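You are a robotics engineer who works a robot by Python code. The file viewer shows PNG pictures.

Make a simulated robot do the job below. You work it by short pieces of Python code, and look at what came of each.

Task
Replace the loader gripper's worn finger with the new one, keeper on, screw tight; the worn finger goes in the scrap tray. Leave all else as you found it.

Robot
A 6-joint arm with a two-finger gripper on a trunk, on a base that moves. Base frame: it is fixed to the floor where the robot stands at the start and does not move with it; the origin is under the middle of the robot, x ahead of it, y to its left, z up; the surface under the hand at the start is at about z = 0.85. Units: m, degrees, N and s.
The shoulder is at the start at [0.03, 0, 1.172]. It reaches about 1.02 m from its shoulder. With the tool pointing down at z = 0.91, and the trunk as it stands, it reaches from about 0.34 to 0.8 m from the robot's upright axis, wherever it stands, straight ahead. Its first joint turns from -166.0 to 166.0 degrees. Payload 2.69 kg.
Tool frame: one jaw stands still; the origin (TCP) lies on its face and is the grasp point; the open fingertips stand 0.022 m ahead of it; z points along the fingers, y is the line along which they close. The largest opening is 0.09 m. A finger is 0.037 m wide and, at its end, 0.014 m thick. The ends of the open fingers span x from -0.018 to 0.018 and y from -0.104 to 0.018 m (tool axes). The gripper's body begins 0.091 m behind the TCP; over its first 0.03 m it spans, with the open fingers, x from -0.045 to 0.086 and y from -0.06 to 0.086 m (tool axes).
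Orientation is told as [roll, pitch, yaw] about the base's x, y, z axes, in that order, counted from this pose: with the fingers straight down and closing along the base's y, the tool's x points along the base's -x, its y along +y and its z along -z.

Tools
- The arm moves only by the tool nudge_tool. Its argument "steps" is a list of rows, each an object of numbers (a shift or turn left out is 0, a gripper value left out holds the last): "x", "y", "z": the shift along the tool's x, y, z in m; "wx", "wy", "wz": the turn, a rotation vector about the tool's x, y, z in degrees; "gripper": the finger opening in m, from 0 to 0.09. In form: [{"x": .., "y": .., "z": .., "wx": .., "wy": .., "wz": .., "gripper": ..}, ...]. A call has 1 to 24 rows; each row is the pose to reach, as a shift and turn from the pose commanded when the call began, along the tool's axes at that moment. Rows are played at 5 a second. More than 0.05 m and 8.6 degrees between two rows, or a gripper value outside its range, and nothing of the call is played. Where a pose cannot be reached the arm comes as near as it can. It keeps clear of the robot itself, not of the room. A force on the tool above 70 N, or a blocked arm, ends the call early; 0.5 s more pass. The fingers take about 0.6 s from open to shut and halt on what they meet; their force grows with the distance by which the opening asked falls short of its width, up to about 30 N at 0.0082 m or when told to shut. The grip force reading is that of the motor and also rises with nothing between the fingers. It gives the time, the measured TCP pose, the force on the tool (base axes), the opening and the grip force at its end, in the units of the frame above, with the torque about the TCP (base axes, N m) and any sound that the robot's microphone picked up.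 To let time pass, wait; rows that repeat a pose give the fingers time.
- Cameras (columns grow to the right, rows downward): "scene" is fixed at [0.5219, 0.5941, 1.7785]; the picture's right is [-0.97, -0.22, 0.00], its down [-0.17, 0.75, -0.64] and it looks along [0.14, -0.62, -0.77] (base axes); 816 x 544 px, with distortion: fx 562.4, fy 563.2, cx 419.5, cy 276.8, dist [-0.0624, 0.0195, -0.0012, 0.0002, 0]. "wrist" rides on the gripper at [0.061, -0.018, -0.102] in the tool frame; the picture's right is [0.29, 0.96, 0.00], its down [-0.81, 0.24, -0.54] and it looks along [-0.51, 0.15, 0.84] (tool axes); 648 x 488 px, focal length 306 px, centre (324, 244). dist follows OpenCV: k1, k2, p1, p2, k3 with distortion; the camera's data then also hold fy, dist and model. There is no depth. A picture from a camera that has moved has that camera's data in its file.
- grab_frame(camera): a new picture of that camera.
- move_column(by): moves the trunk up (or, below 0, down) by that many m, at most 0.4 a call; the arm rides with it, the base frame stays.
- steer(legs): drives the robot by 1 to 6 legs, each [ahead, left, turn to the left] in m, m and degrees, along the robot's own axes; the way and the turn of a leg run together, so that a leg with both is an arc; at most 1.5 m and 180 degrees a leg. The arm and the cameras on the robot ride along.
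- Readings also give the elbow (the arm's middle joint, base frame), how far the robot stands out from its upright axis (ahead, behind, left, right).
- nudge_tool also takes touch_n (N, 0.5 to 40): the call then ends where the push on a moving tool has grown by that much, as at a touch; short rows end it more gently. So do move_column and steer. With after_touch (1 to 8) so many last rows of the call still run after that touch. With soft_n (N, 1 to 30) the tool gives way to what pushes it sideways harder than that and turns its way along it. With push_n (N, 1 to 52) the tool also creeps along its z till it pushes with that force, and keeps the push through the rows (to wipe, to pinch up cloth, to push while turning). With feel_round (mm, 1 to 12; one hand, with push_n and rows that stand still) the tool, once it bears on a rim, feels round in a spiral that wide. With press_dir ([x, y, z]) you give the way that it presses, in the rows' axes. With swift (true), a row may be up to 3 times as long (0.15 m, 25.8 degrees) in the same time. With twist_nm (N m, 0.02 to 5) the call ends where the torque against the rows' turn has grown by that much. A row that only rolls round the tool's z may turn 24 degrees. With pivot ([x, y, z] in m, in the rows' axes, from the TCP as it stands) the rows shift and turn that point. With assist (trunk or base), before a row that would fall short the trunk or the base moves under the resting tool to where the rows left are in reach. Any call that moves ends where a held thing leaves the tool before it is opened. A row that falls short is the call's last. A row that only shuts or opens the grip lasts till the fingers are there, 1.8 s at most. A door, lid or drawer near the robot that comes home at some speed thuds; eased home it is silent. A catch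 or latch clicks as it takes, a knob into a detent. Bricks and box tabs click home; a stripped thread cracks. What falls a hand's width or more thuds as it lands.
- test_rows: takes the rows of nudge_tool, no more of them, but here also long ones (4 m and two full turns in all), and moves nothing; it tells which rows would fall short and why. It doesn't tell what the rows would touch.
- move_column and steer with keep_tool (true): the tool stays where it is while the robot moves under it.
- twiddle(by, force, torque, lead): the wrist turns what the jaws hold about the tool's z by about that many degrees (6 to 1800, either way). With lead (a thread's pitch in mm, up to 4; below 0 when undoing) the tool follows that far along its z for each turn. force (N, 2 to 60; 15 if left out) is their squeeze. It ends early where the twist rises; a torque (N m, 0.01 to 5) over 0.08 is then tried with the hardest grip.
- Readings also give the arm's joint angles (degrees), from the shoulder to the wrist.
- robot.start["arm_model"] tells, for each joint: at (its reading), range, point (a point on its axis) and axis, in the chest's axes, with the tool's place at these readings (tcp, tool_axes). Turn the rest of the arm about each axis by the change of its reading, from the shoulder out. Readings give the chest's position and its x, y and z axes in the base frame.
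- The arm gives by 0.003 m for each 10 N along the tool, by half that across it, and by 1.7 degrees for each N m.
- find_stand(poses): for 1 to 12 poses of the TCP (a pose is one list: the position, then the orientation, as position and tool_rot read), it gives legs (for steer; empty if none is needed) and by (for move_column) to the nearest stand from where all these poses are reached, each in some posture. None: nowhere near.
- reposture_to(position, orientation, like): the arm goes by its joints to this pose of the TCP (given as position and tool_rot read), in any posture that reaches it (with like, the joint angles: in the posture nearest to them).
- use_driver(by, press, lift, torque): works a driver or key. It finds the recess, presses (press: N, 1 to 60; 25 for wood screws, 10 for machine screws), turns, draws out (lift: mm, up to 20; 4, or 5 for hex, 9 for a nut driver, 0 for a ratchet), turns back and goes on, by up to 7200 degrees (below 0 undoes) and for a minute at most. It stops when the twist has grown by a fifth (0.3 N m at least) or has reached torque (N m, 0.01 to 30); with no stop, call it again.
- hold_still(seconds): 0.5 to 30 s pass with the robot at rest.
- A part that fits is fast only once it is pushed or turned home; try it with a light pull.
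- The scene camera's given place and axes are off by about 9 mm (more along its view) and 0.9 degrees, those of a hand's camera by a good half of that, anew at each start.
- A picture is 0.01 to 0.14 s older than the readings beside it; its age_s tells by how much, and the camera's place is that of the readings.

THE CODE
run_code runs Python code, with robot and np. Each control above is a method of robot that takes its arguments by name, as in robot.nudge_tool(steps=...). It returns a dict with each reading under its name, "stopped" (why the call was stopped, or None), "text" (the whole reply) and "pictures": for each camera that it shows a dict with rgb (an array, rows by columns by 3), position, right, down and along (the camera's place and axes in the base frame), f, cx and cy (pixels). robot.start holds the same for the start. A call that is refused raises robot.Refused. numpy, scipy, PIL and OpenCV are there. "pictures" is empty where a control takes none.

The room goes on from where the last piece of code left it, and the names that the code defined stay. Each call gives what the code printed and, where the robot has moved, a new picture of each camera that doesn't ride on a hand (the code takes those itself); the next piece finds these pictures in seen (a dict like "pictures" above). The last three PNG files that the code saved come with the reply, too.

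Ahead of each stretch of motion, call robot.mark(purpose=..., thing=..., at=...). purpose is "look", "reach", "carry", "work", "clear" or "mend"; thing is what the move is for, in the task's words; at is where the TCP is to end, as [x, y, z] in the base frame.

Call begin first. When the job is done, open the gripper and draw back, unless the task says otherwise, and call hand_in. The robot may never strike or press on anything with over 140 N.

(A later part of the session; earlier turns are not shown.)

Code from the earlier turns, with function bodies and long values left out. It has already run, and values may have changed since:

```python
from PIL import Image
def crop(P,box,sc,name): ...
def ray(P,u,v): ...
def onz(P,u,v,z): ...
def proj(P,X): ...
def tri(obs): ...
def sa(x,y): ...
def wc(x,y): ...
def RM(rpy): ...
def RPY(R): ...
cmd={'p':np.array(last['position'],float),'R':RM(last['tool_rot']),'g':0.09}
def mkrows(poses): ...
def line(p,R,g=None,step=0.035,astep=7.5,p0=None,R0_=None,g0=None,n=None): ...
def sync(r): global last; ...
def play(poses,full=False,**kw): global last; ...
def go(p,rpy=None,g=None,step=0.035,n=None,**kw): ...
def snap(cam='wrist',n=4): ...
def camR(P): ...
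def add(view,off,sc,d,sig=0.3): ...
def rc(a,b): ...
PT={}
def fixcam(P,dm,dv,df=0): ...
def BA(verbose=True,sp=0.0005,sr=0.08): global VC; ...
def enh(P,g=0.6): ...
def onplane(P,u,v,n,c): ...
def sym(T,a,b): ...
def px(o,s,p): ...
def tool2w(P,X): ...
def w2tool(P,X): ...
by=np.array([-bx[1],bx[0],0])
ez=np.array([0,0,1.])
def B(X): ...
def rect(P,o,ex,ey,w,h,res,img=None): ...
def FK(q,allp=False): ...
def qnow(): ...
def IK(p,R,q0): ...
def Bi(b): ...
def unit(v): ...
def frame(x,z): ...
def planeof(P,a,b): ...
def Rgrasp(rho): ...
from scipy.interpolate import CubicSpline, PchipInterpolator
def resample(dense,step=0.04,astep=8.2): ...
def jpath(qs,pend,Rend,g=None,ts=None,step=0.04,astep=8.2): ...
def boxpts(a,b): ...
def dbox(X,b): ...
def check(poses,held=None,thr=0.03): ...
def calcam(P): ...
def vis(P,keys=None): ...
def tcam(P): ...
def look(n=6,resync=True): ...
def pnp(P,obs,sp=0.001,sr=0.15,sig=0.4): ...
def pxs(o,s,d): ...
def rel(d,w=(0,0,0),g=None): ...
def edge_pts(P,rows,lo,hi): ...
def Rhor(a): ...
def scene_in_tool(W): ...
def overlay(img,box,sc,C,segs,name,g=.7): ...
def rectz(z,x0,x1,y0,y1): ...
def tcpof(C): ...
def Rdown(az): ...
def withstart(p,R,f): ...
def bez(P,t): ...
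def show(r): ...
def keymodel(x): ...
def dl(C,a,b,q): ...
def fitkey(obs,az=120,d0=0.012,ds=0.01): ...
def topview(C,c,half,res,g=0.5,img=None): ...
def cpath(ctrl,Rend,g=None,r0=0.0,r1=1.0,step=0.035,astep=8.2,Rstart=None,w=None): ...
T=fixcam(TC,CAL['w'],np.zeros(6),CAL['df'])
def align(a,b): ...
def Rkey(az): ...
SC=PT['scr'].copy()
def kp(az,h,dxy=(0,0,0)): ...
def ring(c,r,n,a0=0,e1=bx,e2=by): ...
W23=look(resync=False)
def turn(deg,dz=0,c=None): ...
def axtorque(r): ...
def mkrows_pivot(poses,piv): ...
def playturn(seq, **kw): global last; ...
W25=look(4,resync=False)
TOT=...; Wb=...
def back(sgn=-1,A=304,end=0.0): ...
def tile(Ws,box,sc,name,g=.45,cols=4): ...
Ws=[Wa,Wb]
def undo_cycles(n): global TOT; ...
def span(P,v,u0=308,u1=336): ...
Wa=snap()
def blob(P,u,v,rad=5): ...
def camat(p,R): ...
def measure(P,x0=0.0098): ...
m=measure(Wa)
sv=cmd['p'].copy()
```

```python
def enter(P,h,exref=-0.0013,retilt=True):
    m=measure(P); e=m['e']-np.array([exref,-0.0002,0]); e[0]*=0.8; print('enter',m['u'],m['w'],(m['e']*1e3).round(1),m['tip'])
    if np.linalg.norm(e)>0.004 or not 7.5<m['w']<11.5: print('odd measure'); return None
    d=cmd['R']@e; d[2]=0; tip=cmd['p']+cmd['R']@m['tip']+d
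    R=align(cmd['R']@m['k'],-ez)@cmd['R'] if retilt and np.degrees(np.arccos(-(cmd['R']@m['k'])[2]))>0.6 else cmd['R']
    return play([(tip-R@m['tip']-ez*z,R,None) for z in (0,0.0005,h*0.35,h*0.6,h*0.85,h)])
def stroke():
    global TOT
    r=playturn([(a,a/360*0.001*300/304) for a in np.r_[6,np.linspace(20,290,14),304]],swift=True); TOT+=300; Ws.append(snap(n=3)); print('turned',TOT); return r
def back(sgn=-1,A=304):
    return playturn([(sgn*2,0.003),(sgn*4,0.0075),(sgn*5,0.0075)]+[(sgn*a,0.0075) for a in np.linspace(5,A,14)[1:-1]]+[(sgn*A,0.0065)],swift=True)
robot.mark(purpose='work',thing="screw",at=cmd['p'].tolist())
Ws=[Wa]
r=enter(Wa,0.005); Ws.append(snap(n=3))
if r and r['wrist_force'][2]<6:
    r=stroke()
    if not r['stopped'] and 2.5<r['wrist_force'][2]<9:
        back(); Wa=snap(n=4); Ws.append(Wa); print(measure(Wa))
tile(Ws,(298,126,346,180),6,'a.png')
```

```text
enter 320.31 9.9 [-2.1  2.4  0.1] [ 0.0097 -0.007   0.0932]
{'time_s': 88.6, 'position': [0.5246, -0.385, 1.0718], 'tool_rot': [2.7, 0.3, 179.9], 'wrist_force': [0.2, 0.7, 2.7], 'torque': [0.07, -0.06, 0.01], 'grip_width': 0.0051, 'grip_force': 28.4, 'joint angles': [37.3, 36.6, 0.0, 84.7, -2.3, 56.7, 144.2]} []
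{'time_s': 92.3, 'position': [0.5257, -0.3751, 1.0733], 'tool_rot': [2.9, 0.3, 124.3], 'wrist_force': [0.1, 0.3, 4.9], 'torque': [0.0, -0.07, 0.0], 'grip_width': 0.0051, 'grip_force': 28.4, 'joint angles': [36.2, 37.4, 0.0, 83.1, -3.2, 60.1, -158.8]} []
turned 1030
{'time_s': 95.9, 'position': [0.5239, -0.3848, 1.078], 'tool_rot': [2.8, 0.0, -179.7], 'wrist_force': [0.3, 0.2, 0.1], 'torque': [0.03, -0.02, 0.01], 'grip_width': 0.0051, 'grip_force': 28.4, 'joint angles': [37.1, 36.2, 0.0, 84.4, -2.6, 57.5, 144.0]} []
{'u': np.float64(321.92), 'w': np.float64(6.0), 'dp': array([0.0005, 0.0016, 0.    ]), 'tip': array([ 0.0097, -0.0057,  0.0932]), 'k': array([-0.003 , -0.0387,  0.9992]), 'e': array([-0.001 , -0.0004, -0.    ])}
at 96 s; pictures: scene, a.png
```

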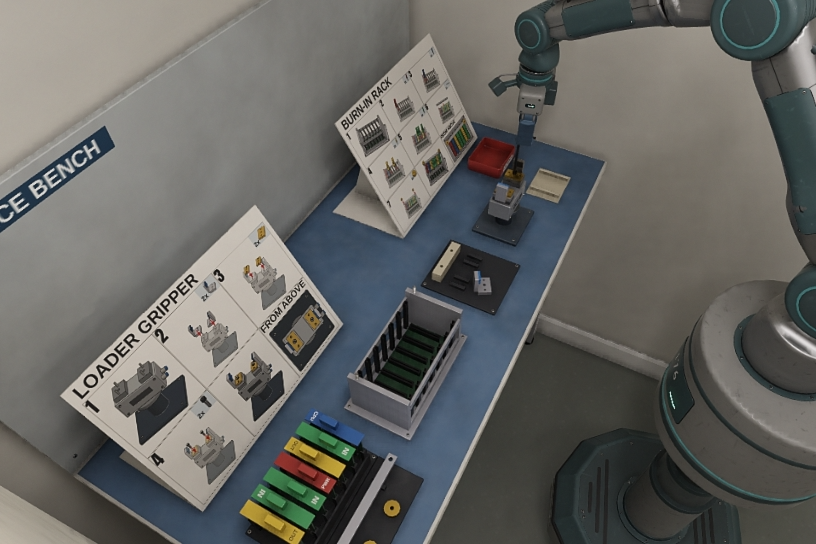

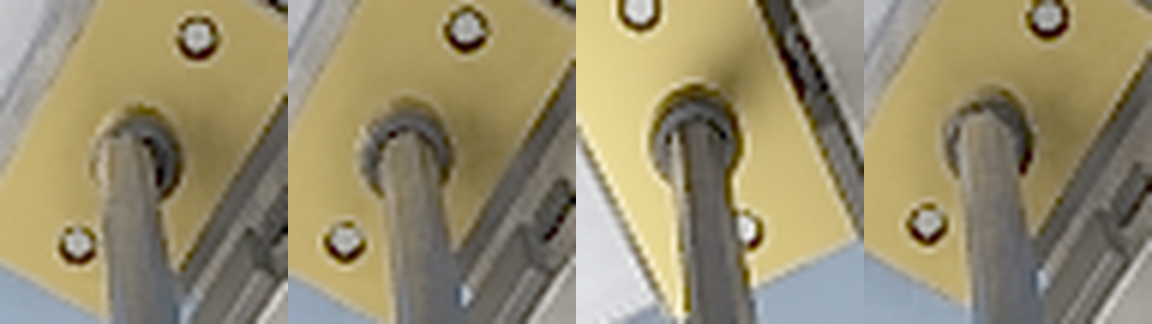

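```python
def span(P,v,u0=313,u1=333):
    a=P['rgb'][v-2:v+3].astype(float).mean(0); y=(a[:,0]+a[:,1])/2-a[:,2]*0.6
    from scipy.ndimage import zoom
    xs=np.arange(u0-2,u1+2)+0.5; sp=CubicSpline(xs,y[u0-2:u1+2]); t=np.arange(u0+4.6,u1-4.6,0.05)
    sc=(sp(t-5.7)-sp(t-3.7))+(sp(t+5.7)-sp(t+3.7)); i=np.argmax(sc)
    return round(float(t[i]),2),(9.4 if sc[i]>30 else 0)
for w in [W25,Ws[0],Ws[1],Ws[3]]: print(span(w,163))
print(measure(Wa))
Ws=[]
def undo_cycles(n):
    global Wa
    for i in range(n):
        r=enter(Wa,0.0065)
        if r is None: return
        Ws.append(snap(n=3))
        if r['stopped'] or r['wrist_force'][2]>6: print('not seated?'); return
        r=stroke()
        if r['stopped'] or not 2.8<r['wrist_force'][2]<9: return
        back(); Wa=snap(n=4); Ws.append(Wa)
if abs(span(W25,163)[0]-322.65)<0.7 and abs(span(Wa,163)[0]-321)<1.2:
    undo_cycles(3); tile(Ws,(298,116,346,176),5,'a.png',cols=3)
```

```text
(322.3, 9.4)
(320.2, 9.4)
(319.8, 9.4)
(319.9, 9.4)
{'u': 319.9, 'w': 9.4, 'dp': array([0.0005, 0.0016, 0.    ]), 'tip': array([ 0.0097, -0.0073,  0.0932]), 'k': array([-0.003 , -0.057 ,  0.9984]), 'e': array([-0.001 ,  0.0012,  0.0001])}
enter 319.9 9.4 [-1.   1.2  0.1] [ 0.0097 -0.0073  0.0932]
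{'time_s': 97.2, 'position': [0.5228, -0.3876, 1.0765], 'tool_rot': [3.0, 0.2, 179.6], 'wrist_force': [-1.4, 0.0, 9.2], 'torque': [0.04, -0.04, 0.01], 'grip_width': 0.0051, 'grip_force': 28.7, 'joint angles': [37.3, 36.6, 0.0, 84.1, -2.6, 57.3, 144.3]} []
not seated?
at 97 s; pictures: scene, a.png
```

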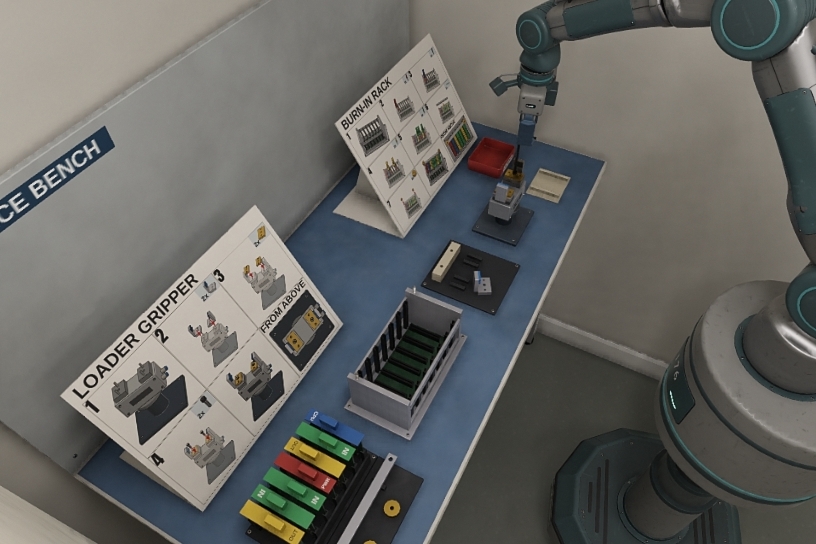

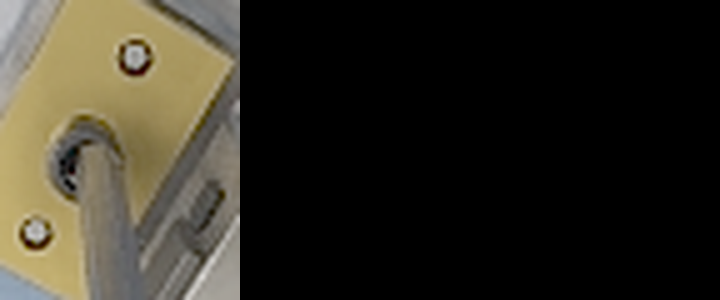

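```python
from scipy.ndimage import map_coordinates, gaussian_filter
def headfit(P,u0=317,v0=149,rad=7.9):
    a=P['rgb'].astype(float); y=gaussian_filter((a[...,0]+a[...,1])/2-a[...,2]*0.7,0.5)
    ang=np.radians(np.r_[np.arange(-70,41,5),np.arange(140,251,5)]); best=(-1e9,)
    for u in np.arange(u0-8,u0+8,0.1):
        for v in np.arange(v0-7,v0+7,0.2):
            f=lambda r:map_coordinates(y,[v-0.5+r*np.sin(ang),u-0.5+r*np.cos(ang)],order=1)
            sc=np.minimum(f(rad+1.1)-f(rad-1.1),45).mean()
            if sc>best[0]: best=(sc,u,v)
    return np.round(best,2)
Wm=Ws[-1]
for w in (W25,W23,Wa,Wm): print(headfit(w),span(w,163))
tile([W25,W23,Wa,Wm],(300,132,340,172),14,'a.png',cols=2)
```

```text
[ 31.57 322.9  151.4 ] (322.3, 9.4)
[ 35.48 322.1  152.6 ] (320.1, 9.4)
[ 33.67 318.8  149.8 ] (319.9, 9.4)
[ 30.2 315.6 148.6] (319.1, 9.4)
at 97 s; pictures: a.png
```

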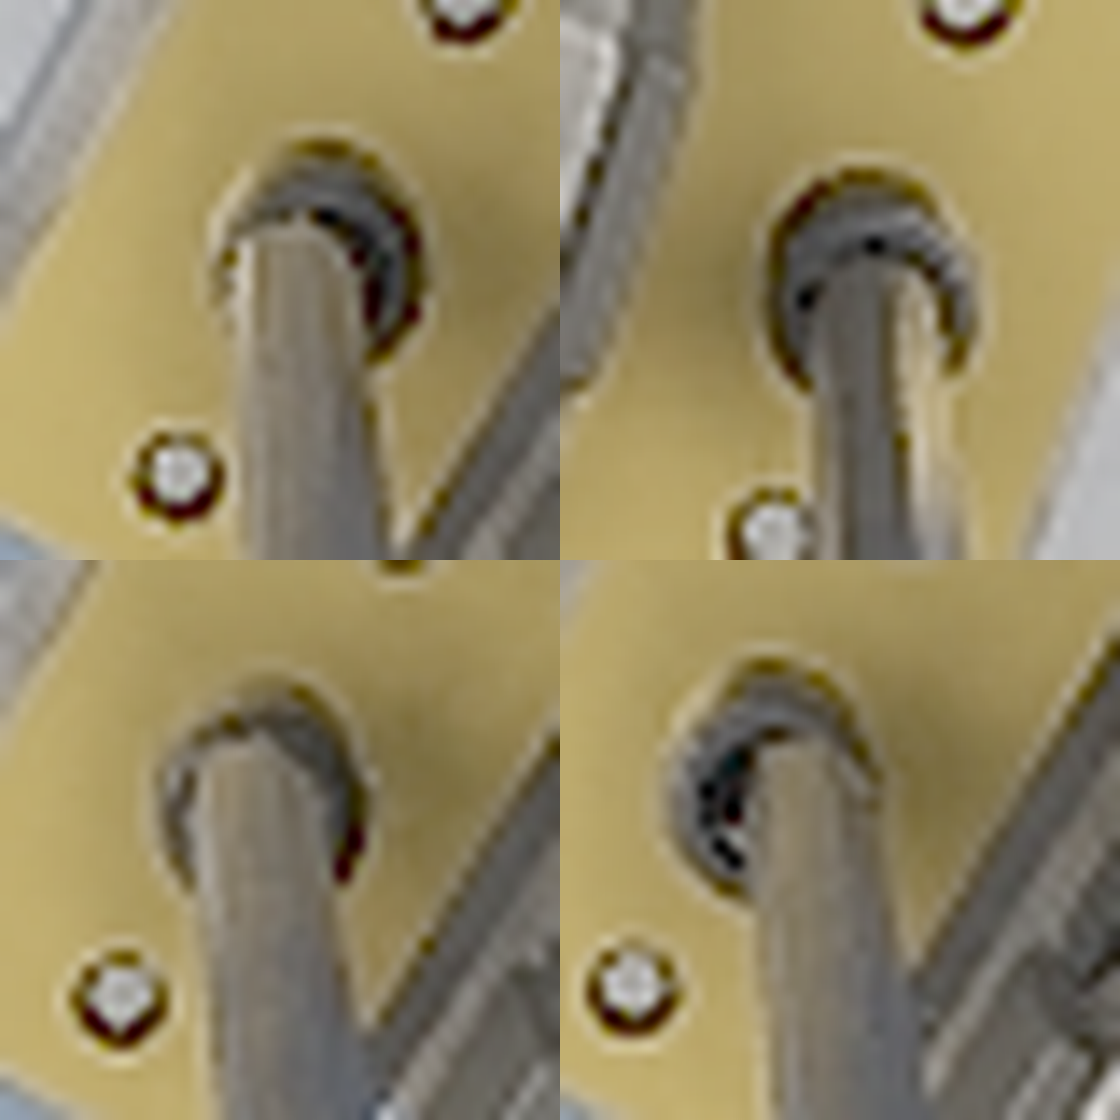

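```python
def enter(P,h):
    u,w=span(P,163); hf=headfit(P,u-1.6,150); du=hf[1]+1.6-u; print('enter',u,hf,round(du,2))
    if abs(du)>5 or w==0: print('odd measure'); return None
    d=cmd['R']@np.array([0.29,0.96,0])*du*0.00064*0.7; d[2]=0
    return play([(cmd['p']+d-ez*z,cmd['R'],None) for z in (0.0005,h*0.3,h*0.55,h*0.8,h)])
robot.mark(purpose='mend',thing="screw",at=cmd['p'].tolist())
d=cmd['R']@np.array([0.0001,-0.0013,0]); d[2]=0
r=play([(cmd['p']+d*k+ez*z,cmd['R'],None) for k,z in ((0,0.005),(1,0.005),(1,0.004),(1,0.0025),(1,0.001),(1,0))])
robot.mark(purpose='work',thing="screw",at=cmd['p'].tolist())
Ws=[snap(n=3)]
if r['wrist_force'][2]<6:
    r=stroke()
    if not r['stopped'] and 2.8<r['wrist_force'][2]<9:
        back(); Wa=snap(n=4); Ws.append(Wa); undo_cycles(2)
tile(Ws,(298,116,346,176),5,'a.png',cols=3)
```

```text
{'time_s': 98.6, 'position': [0.5243, -0.3859, 1.0767], 'tool_rot': [3.0, 0.3, 179.6], 'wrist_force': [-0.3, -0.1, 9.8], 'torque': [0.02, -0.06, -0.01], 'grip_width': 0.0051, 'grip_force': 29.2, 'joint angles': [37.2, 36.5, 0.0, 84.3, -2.6, 57.2, 144.5]} []
at 99 s; pictures: scene, a.png
```

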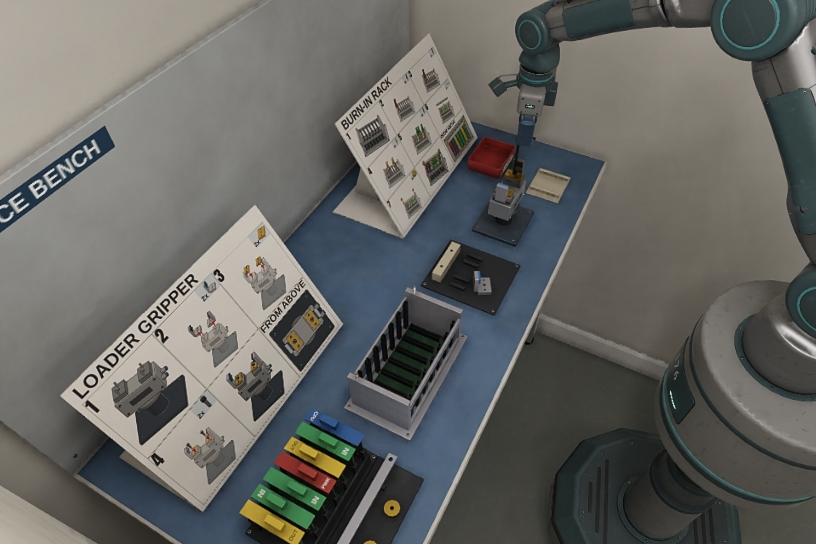

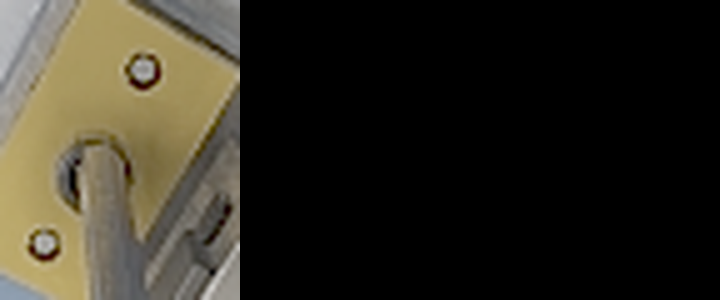

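```python
Wn=snap(n=10); print(headfit(Wn),span(Wn,163))
tile([Wm,Wn],(300,130,340,172),14,'a.png',cols=2); tile([W25,Wn],(280,126,370,300),6,'b.png',cols=2)
crop(enh(snap('scene',8),.7),(490,115,545,195),12,'c.png')
```

```text
[ 29.87 317.1  151.  ] (319.9, 9.4)
at 99 s; pictures: a.png, b.png, c.png
```

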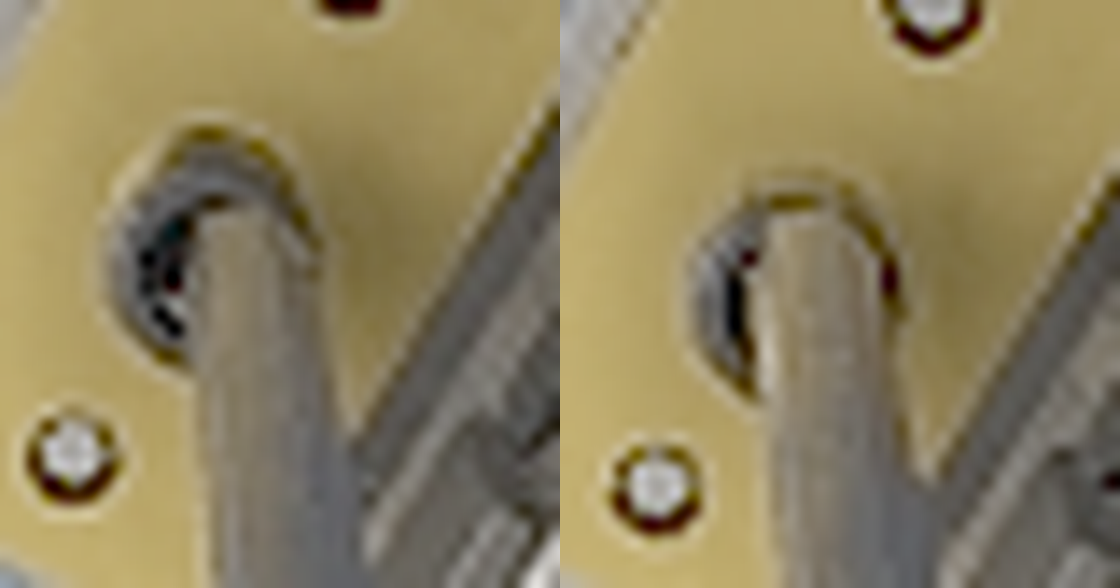

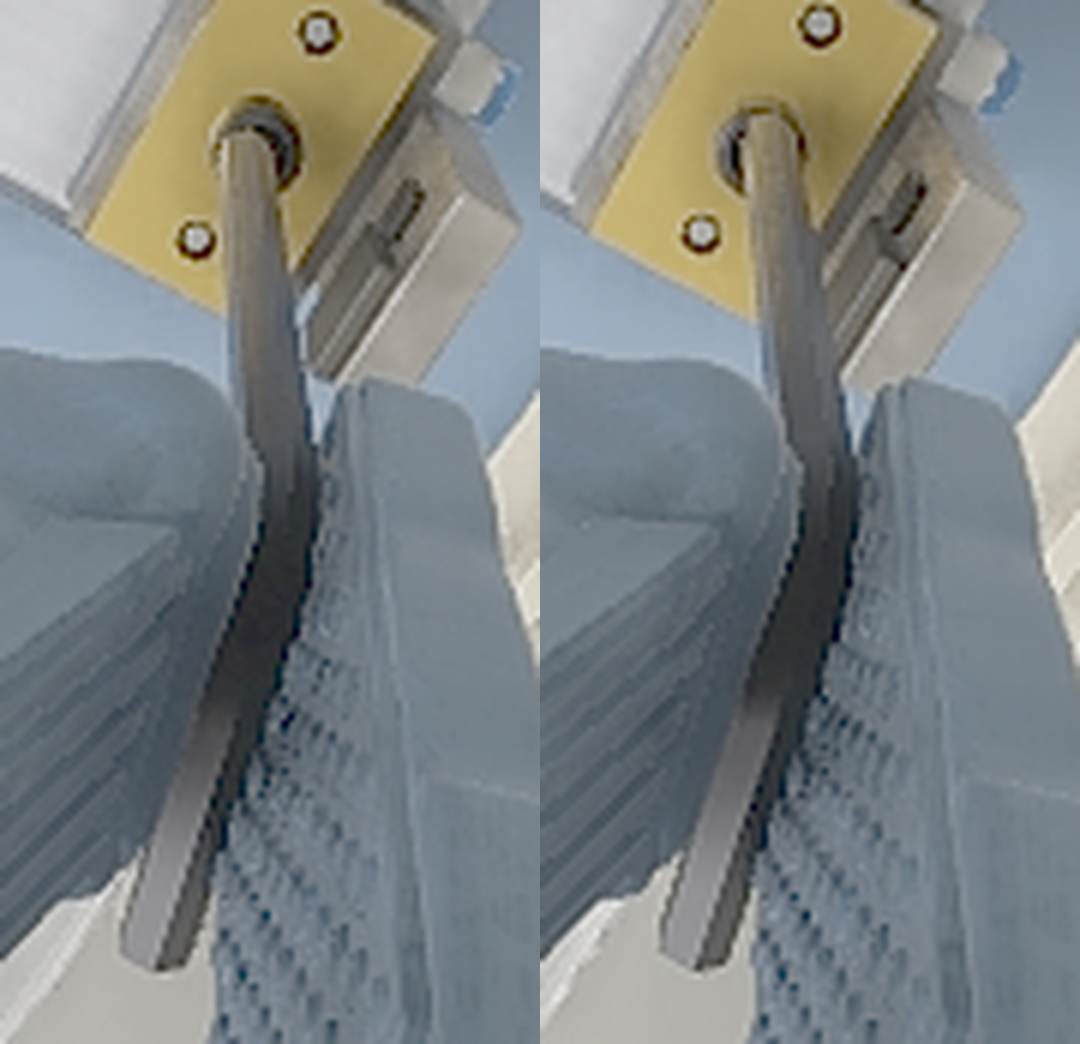

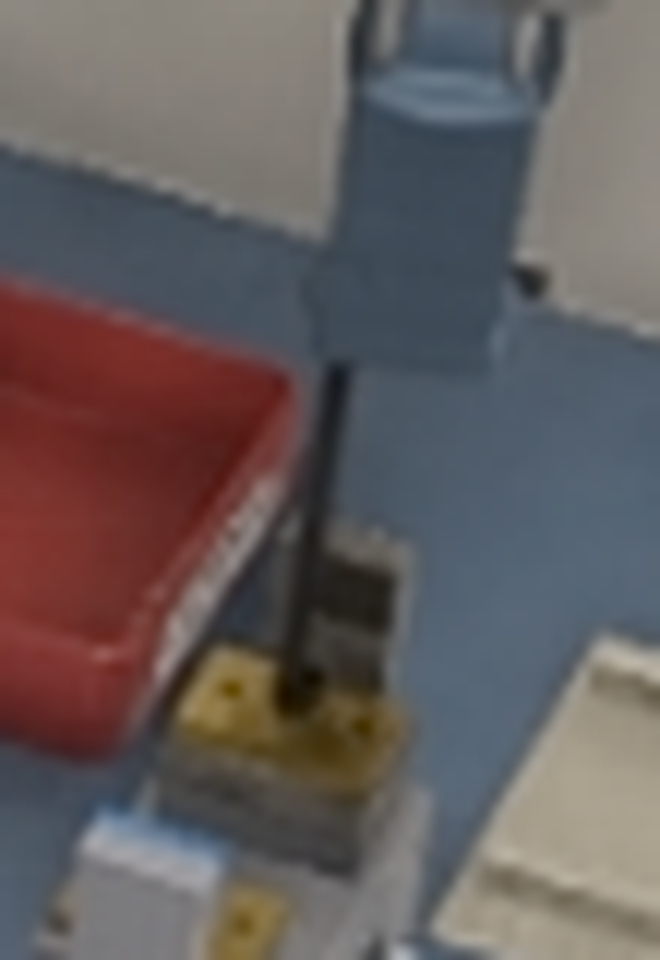

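```python
def tipmiss(P):
    u,w=span(P,163); hf=headfit(P,u-1.6,150); du=hf[1]+1.6-u; dv=hf[2]-(148.4+0.25*(u-319.5))
    e=np.array([0.29*du-0.96*dv,0.96*du+0.29*dv,0])*0.00062; print('miss',u,hf,(e*1e3).round(2)); return e
def enter(P,h,gain=0.85):
    e=tipmiss(P)
    if np.linalg.norm(e)>0.004: print('odd measure'); return None
    d=cmd['R']@e*gain; d[2]=0
    return play([(cmd['p']+d-ez*z,cmd['R'],None) for z in (0,0.0004,0.001,0.0017,0.0025,0.0035,h)])
robot.mark(purpose='mend',thing="screw",at=cmd['p'].tolist())
r=play([(cmd['p']+ez*z,cmd['R'],None) for z in (0.003,0.0055,0.0055)]); Wa=snap(n=4); Ws=[Wa]
robot.mark(purpose='work',thing="screw",at=cmd['p'].tolist())
r=enter(Wa,0.0055); Ws.append(snap(n=3)); tipmiss(Ws[-1])
tile(Ws,(298,126,346,176),10,'a.png',cols=2)
```

```text
{'time_s': 99.3, 'position': [0.5246, -0.3859, 1.0768], 'tool_rot': [2.7, 0.0, 179.8], 'wrist_force': [0.0, 0.1, -0.6], 'torque': [0.03, 0.02, 0.02], 'grip_width': 0.0051, 'grip_force': 28.6, 'joint angles': [37.1, 36.4, 0.0, 84.2, -2.6, 57.5, 144.5]} []
miss 320.15 [ 31.87 317.75 151.  ] [-1.59 -0.04  0.  ]
{'time_s': 100.9, 'position': [0.5229, -0.3845, 1.073], 'tool_rot': [2.8, 0.0, 179.8], 'wrist_force': [-0.8, -0.5, 3.3], 'torque': [0.0, -0.02, 0.01], 'grip_width': 0.0051, 'grip_force': 28.3, 'joint angles': [37.2, 36.5, 0.0, 84.7, -2.6, 56.9, 144.5]} []
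miss 320.2 [ 32.55 318.6  150.  ] [-0.85  0.26  0.  ]
at 101 s; pictures: scene, a.png
```

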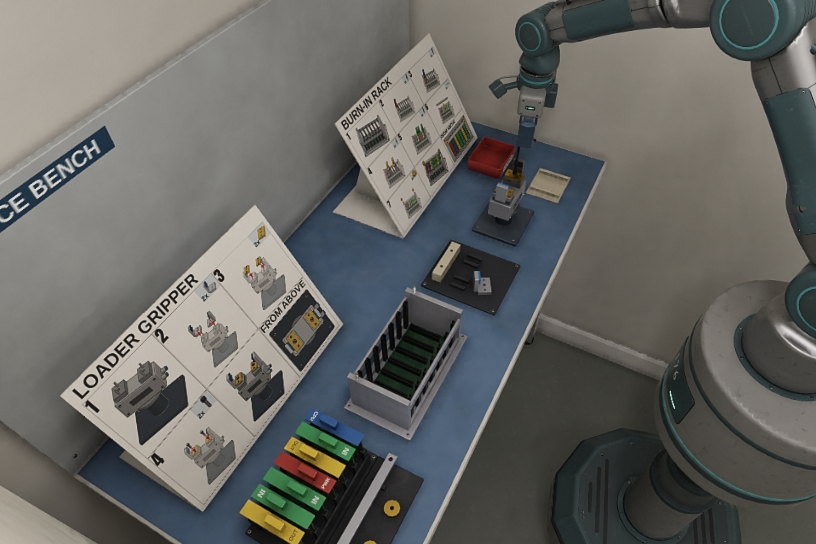

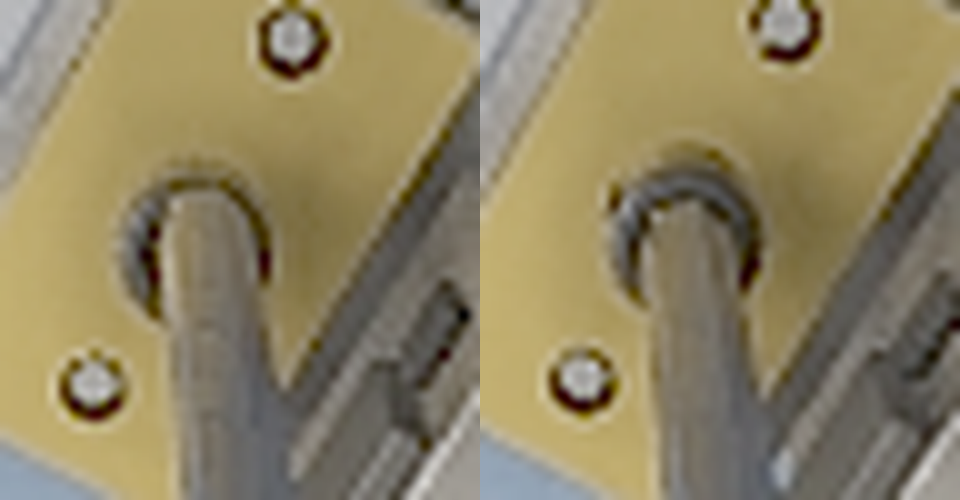

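```python
def back(sgn=-1,A=304):
    return playturn([(sgn*2,0.004),(sgn*4,0.008),(sgn*5,0.008)]+[(sgn*a,0.008) for a in np.linspace(5,A-6,14)[1:]]+[(sgn*A,0.0063)],swift=True)
def undo_cycles(n):
    global Wa
    for i in range(n):
        r=stroke(); Ws.pop()
        if r['stopped'] or not 3.2<r['wrist_force'][2]<9: return
        back(); Wa=snap(n=4); Ws.append(Wa)
        r=enter(Wa,0.0063)
        if r is None: return
        Ws.append(snap(n=3))
        if r['stopped'] or not 1.2<r['wrist_force'][2]<6: print('check seat'); return
Ws=[]; undo_cycles(3); Ws.append(snap(n=3))
tile(Ws,(298,116,346,176),5,'a.png',cols=4)
```

```text
{'time_s': 104.6, 'position': [0.5243, -0.3751, 1.0741], 'tool_rot': [2.9, 0.1, 124.0], 'wrist_force': [0.7, -1.0, 2.2], 'torque': [-0.04, -0.12, -0.02], 'grip_width': 0.0051, 'grip_force': 29.2, 'joint angles': [36.2, 37.2, 0.0, 83.3, -3.2, 60.2, -158.6]} []
turned 1330
at 105 s; pictures: scene, a.png
```

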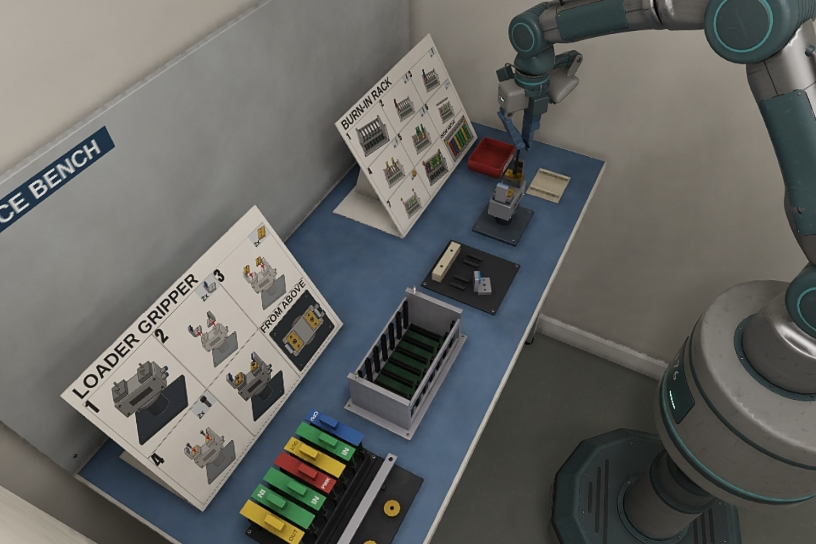

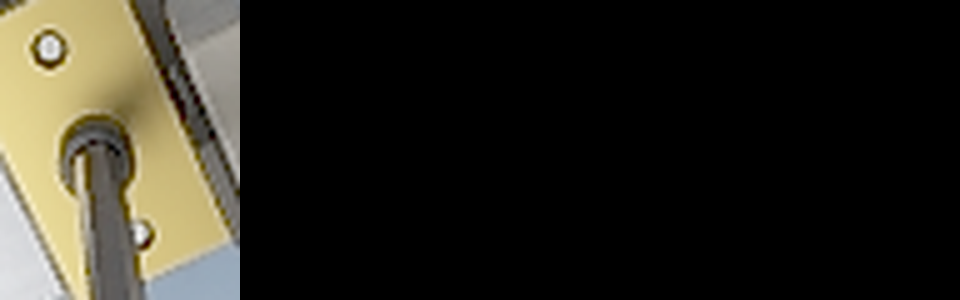

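```python
back(); Wa=snap(n=4); Ws=[Wa]
r=enter(Wa,0.0073); Ws.append(snap(n=3))
if r and not r['stopped'] and r['wrist_force'][2]<6.5:
    r=playturn([(a,0) for a in np.r_[6,np.linspace(20,290,14),304]],swift=True); TOT+=300; Ws.append(snap(n=3))
tile(Ws,(298,116,346,176),7,'a.png',cols=3)
crop(enh(snap('scene',8),.7),(490,135,545,195),14,'c.png')
```

```text
{'time_s': 108.4, 'position': [0.5216, -0.3854, 1.0789], 'tool_rot': [2.6, 0.0, 179.9], 'wrist_force': [-0.4, -0.8, 0.1], 'torque': [0.0, -0.03, 0.0], 'grip_width': 0.0051, 'grip_force': 28.7, 'joint angles': [37.2, 36.1, 0.0, 84.4, -2.6, 57.7, 144.2]} []
miss 319.75 [ 33.64 318.65 148.  ] [0.37 0.21 0.  ]
{'time_s': 110.2, 'position': [0.5233, -0.3848, 1.0737], 'tool_rot': [2.8, -0.1, -179.9], 'wrist_force': [0.2, -0.1, 6.7], 'torque': [0.02, 0.03, 0.0], 'grip_width': 0.0051, 'grip_force': 28.4, 'joint angles': [37.2, 36.7, 0.0, 84.3, -2.7, 57.3, 144.1]} []
at 110 s; pictures: scene, a.png, c.png
```

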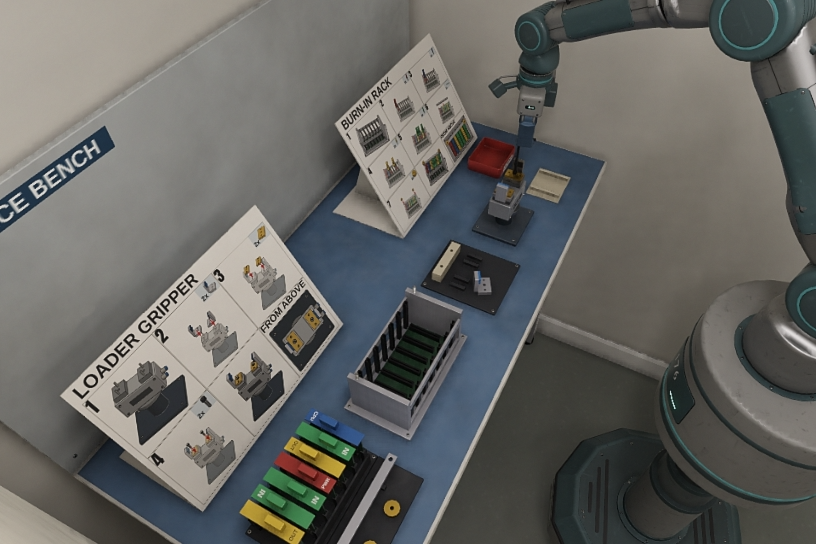

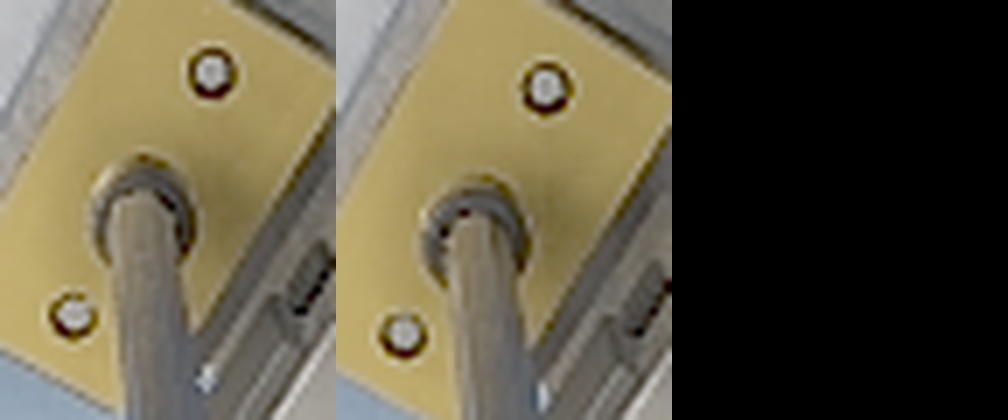

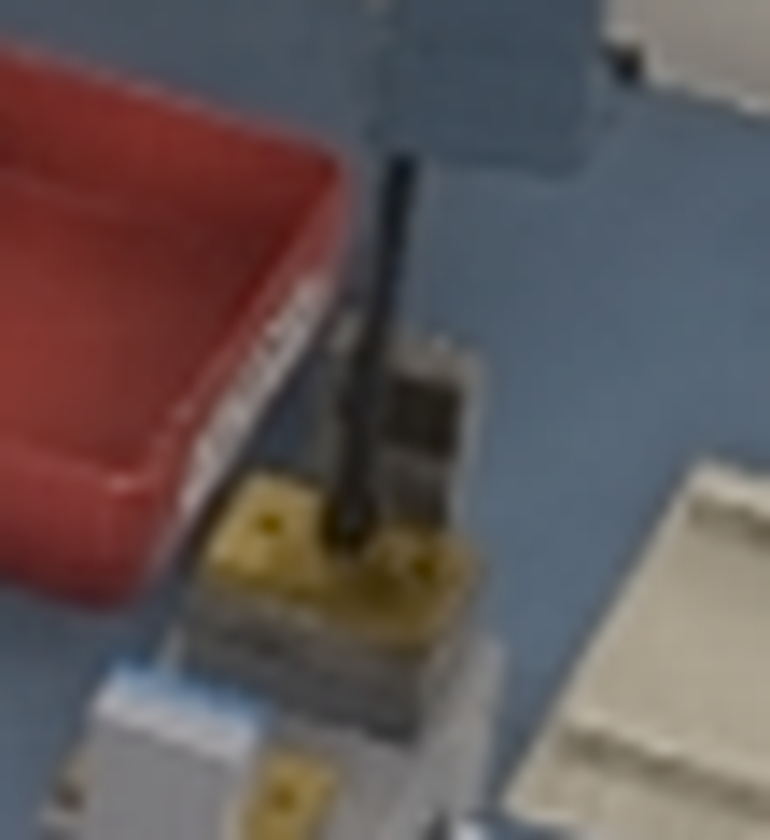

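```python
def stroke(extra=0.0):
    global TOT
    r=playturn([(a,extra+a/360*0.001*300/304) for a in np.r_[6,np.linspace(20,290,14),304]],swift=True); TOT+=300; print('turned',TOT); return r
def undo_cycles(n,extra=0.0):
    global Wa
    for i in range(n):
        r=stroke(extra); extra=0
        if r['stopped'] or r['wrist_force'][2]>10: return
        back(); Wa=snap(n=4)
        r=enter(Wa,0.0063)
        if r is None: return
        Ws.append(snap(n=3)); print('cam z',tcam(Ws[-1])[0][2])
        if r['stopped'] or not 2.0<r['wrist_force'][2]<7.5: print('check seat'); return
Ws=[]; undo_cycles(3,0.0008)
tile(Ws,(298,116,346,176),7,'a.png',cols=3)
```

```text
{'time_s': 113.8, 'position': [0.5261, -0.3754, 1.0739], 'tool_rot': [3.1, -0.1, 124.0], 'wrist_force': [-0.7, -0.5, 2.1], 'torque': [-0.06, -0.03, 0.0], 'grip_width': 0.0051, 'grip_force': 28.3, 'joint angles': [36.0, 37.4, 0.0, 82.9, -3.3, 60.7, -158.4]} []
turned 1630
{'time_s': 117.6, 'position': [0.5237, -0.385, 1.0811], 'tool_rot': [2.9, 0.0, 179.9], 'wrist_force': [-0.4, 0.4, -1.3], 'torque': [0.02, 0.02, 0.01], 'grip_width': 0.0051, 'grip_force': 28.7, 'joint angles': [37.2, 35.9, 0.0, 84.6, -2.7, 57.5, 144.3]} []
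miss 319.8 [ 33.35 317.8  147.4 ] [ 0.57 -0.43  0.  ]
{'time_s': 119.3, 'position': [0.5225, -0.3835, 1.074], 'tool_rot': [3.0, 0.0, -180.0], 'wrist_force': [0.6, -0.7, -0.1], 'torque': [-0.03, -0.02, 0.01], 'grip_width': 0.0051, 'grip_force': 28.5, 'joint angles': [37.1, 36.3, 0.0, 85.0, -2.7, 56.8, 144.3]} []
cam z 1.0752096777967566
check seat
at 119 s; pictures: scene, a.png
```

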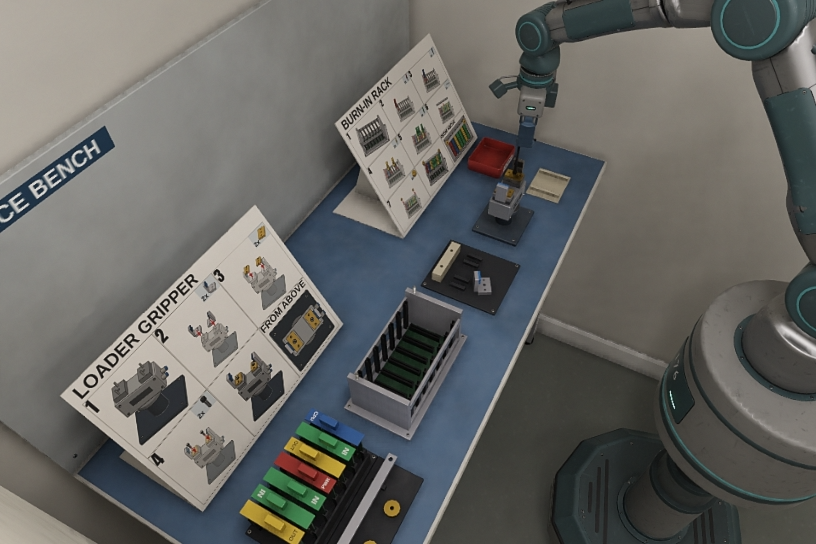

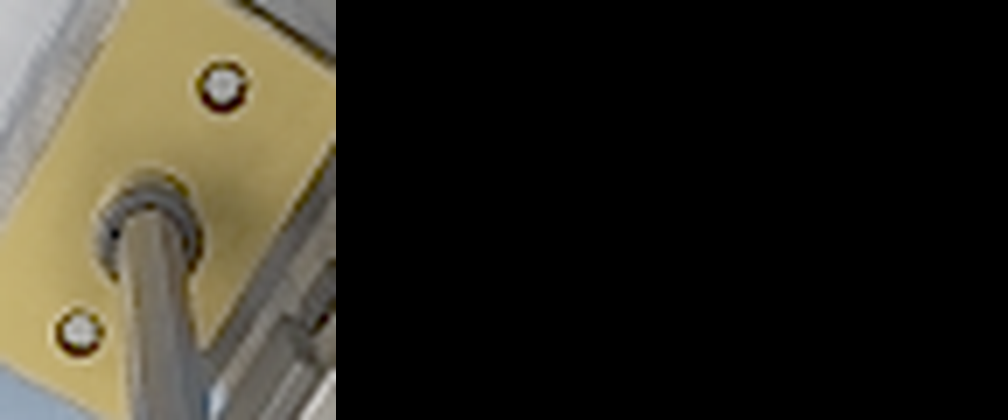

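```python
r=playturn([(a,-0.0013) for a in np.r_[4,np.linspace(20,290,14),304]],swift=True); TOT+=300
print('height index',2.93+r['wrist_force'][2]/2.7,'(7.0 if still threaded, 4.5 to 5 if free)')
Wb=snap(); tile([Wb],(298,116,346,176),10,'a.png',cols=1)
```

```text
{'time_s': 122.8, 'position': [0.5246, -0.3757, 1.0743], 'tool_rot': [2.8, 0.3, 123.6], 'wrist_force': [1.3, -0.6, 5.5], 'torque': [-0.04, -0.06, 0.02], 'grip_width': 0.0051, 'grip_force': 28.9, 'joint angles': [36.2, 37.3, 0.0, 83.2, -3.1, 60.1, -158.3]} []
height index 4.967037037037037 (7.0 if still threaded, 4.5 to 5 if free)
at 123 s; pictures: scene, a.png
```

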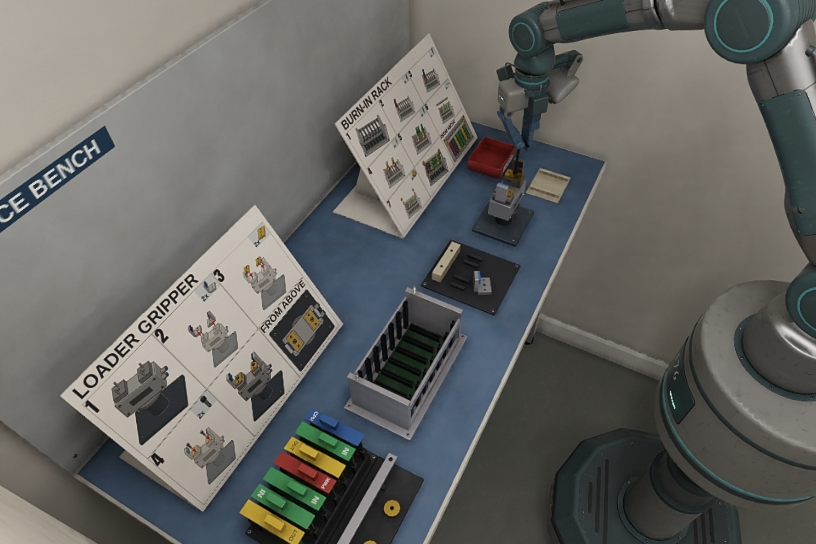

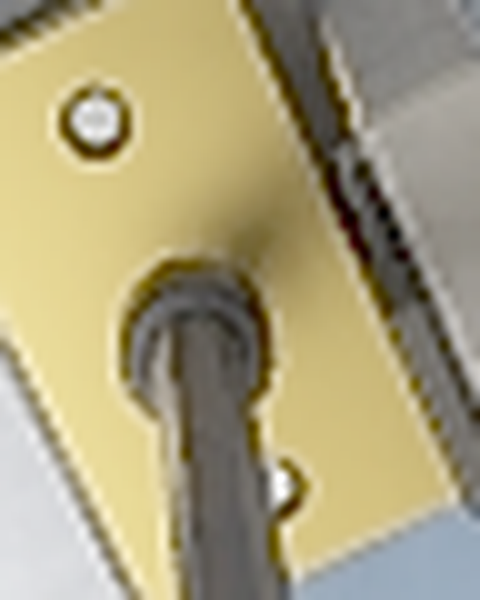

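```python
tipK=np.array([0.0092,-0.0073,0.0932]); kT=unit(tipK-np.array([0.010,-0.0022,0.003])); heldK=[tipK,tipK-[0,0,.04]]
Rp=Rkey(-90); pp=PT['h2']+ez*0.006-Rp@tipK
pre=[turn(-2,0.004),turn(-4,0.009),turn(-5,0.02)]
a=pre[-1][0]
poses=pre+cpath([a,a+ez*0.06,np.r_[pp[:2],1.15],pp+ez*0.012],Rp,Rstart=pre[-1][1],r1=0.9)+[(pp+ez*0.003,Rp,None),(pp,Rp,None)]
check(poses,heldK,0.02); print([B(p+R@tipK).round(3).tolist() for p,R,g in poses])
robot.mark(purpose='carry',thing="hex key",at=(pp-ez*0.024).tolist())
if robot.test_rows(steps=mkrows(poses))['text'].startswith('every') and all((p+R@tipK)[2]>1.012 for p,R,g in poses if -0.19<(p+R@tipK)@by<-0.135):
    r=play(poses)
    W30=look(resync=False); crop(enh(W30,.7),(240,50,420,230),6,'a.png'); crop(enh(snap('scene',8),.7),(485,145,545,215),14,'c.png')
```

```text
15 rows; end q [ 14.  49.  79.  -1.  56. -89.] {('held', 'loader'): (0.0, 0), ('held', 'block'): (0.005, 14)}
[[0.611, -0.24, 0.985], [0.611, -0.24, 0.99], [0.611, -0.24, 1.001], [0.615, -0.224, 1.025], [0.623, -0.192, 1.035], [0.631, -0.16, 1.036], [0.64, -0.127, 1.032], [0.648, -0.095, 1.024], [0.656, -0.065, 1.01], [0.662, -0.039, 0.989], [0.667, -0.017, 0.963], [0.671, -0.004, 0.931], [0.672, -0.0, 0.897], [0.672, -0.0, 0.888], [0.672, -0.0, 0.885]]
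{'time_s': 126.2, 'position': [0.6519, -0.1547, 0.9782], 'tool_rot': [3.3, 0.5, 76.0], 'wrist_force': [0.3, -0.1, 0.3], 'torque': [0.03, -0.04, 0.02], 'grip_width': 0.0051, 'grip_force': 28.3, 'joint angles': [13.8, 47.9, 0.0, 79.5, -0.4, 55.7, -89.6]} []
cam-tcp [ 0.6513 -0.1539  0.9783] [ 3.33  0.33 76.06] minus cmd mm [0.07 2.15 0.17] [0.19 0.05 0.35] minus reading [-0.6  0.8  0.1]
at 126 s; pictures: scene, a.png, c.png
```

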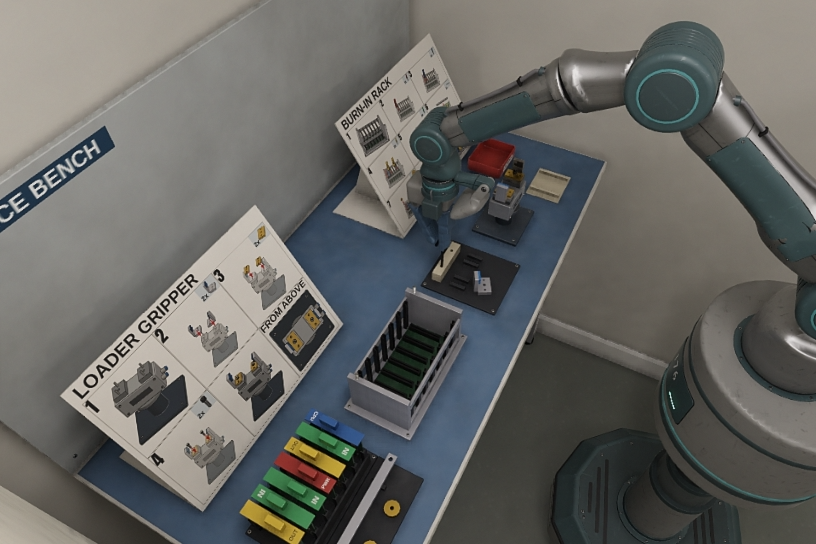

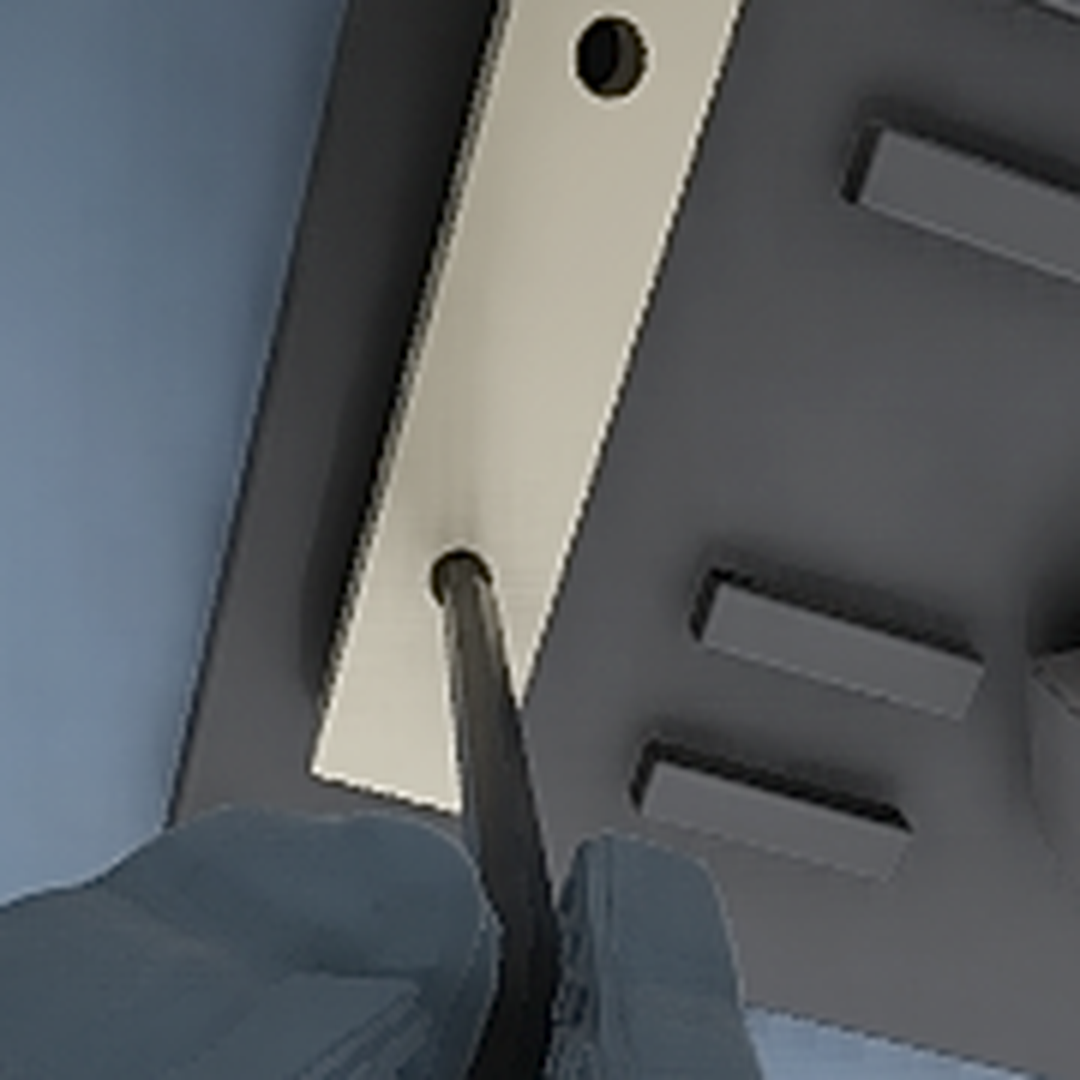

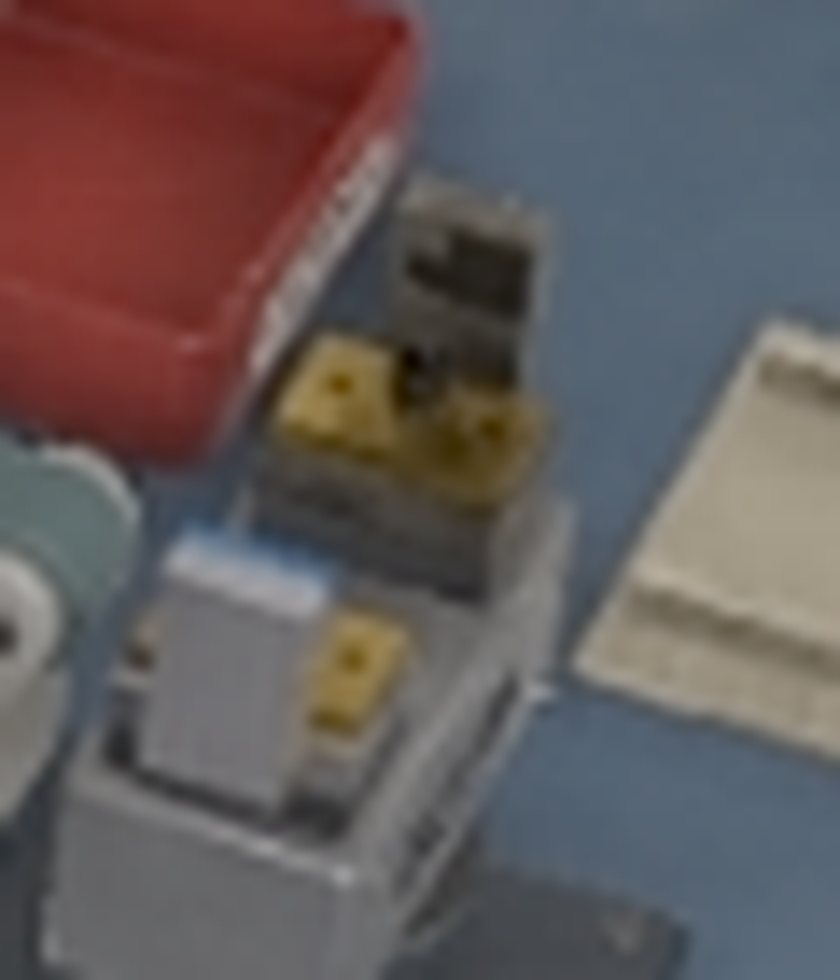

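```python
d=cmd['R']@np.array([-0.0002,-0.0006,0]); d[2]=0
r=play([(cmd['p']+d-ez*z,cmd['R'],None) for z in (0.001,0.003,0.0045,0.006,0.0075,0.010,0.014,0.018,0.021,0.023,0.0245)],touch_n=4)
W31=look(resync=False); crop(enh(W31,.7),(240,80,420,300),5,'a.png')
```

```text
{'time_s': 128.9, 'position': [0.6514, -0.1536, 0.9517], 'tool_rot': [3.3, 0.5, 76.0], 'wrist_force': [-0.4, 0.5, 0.2], 'torque': [0.0, -0.01, 0.0], 'grip_width': 0.0051, 'grip_force': 28.9, 'joint angles': [13.7, 49.9, 0.0, 79.8, -0.4, 53.4, -89.5]} []
cam-tcp [ 0.6506 -0.1543  0.953 ] [ 3.34  0.3  76.04] minus cmd mm [-1.34  1.67 -0.59] [0.23 0.05 0.33] minus reading [-0.8 -0.7  1.3]
at 129 s; pictures: scene, a.png
```

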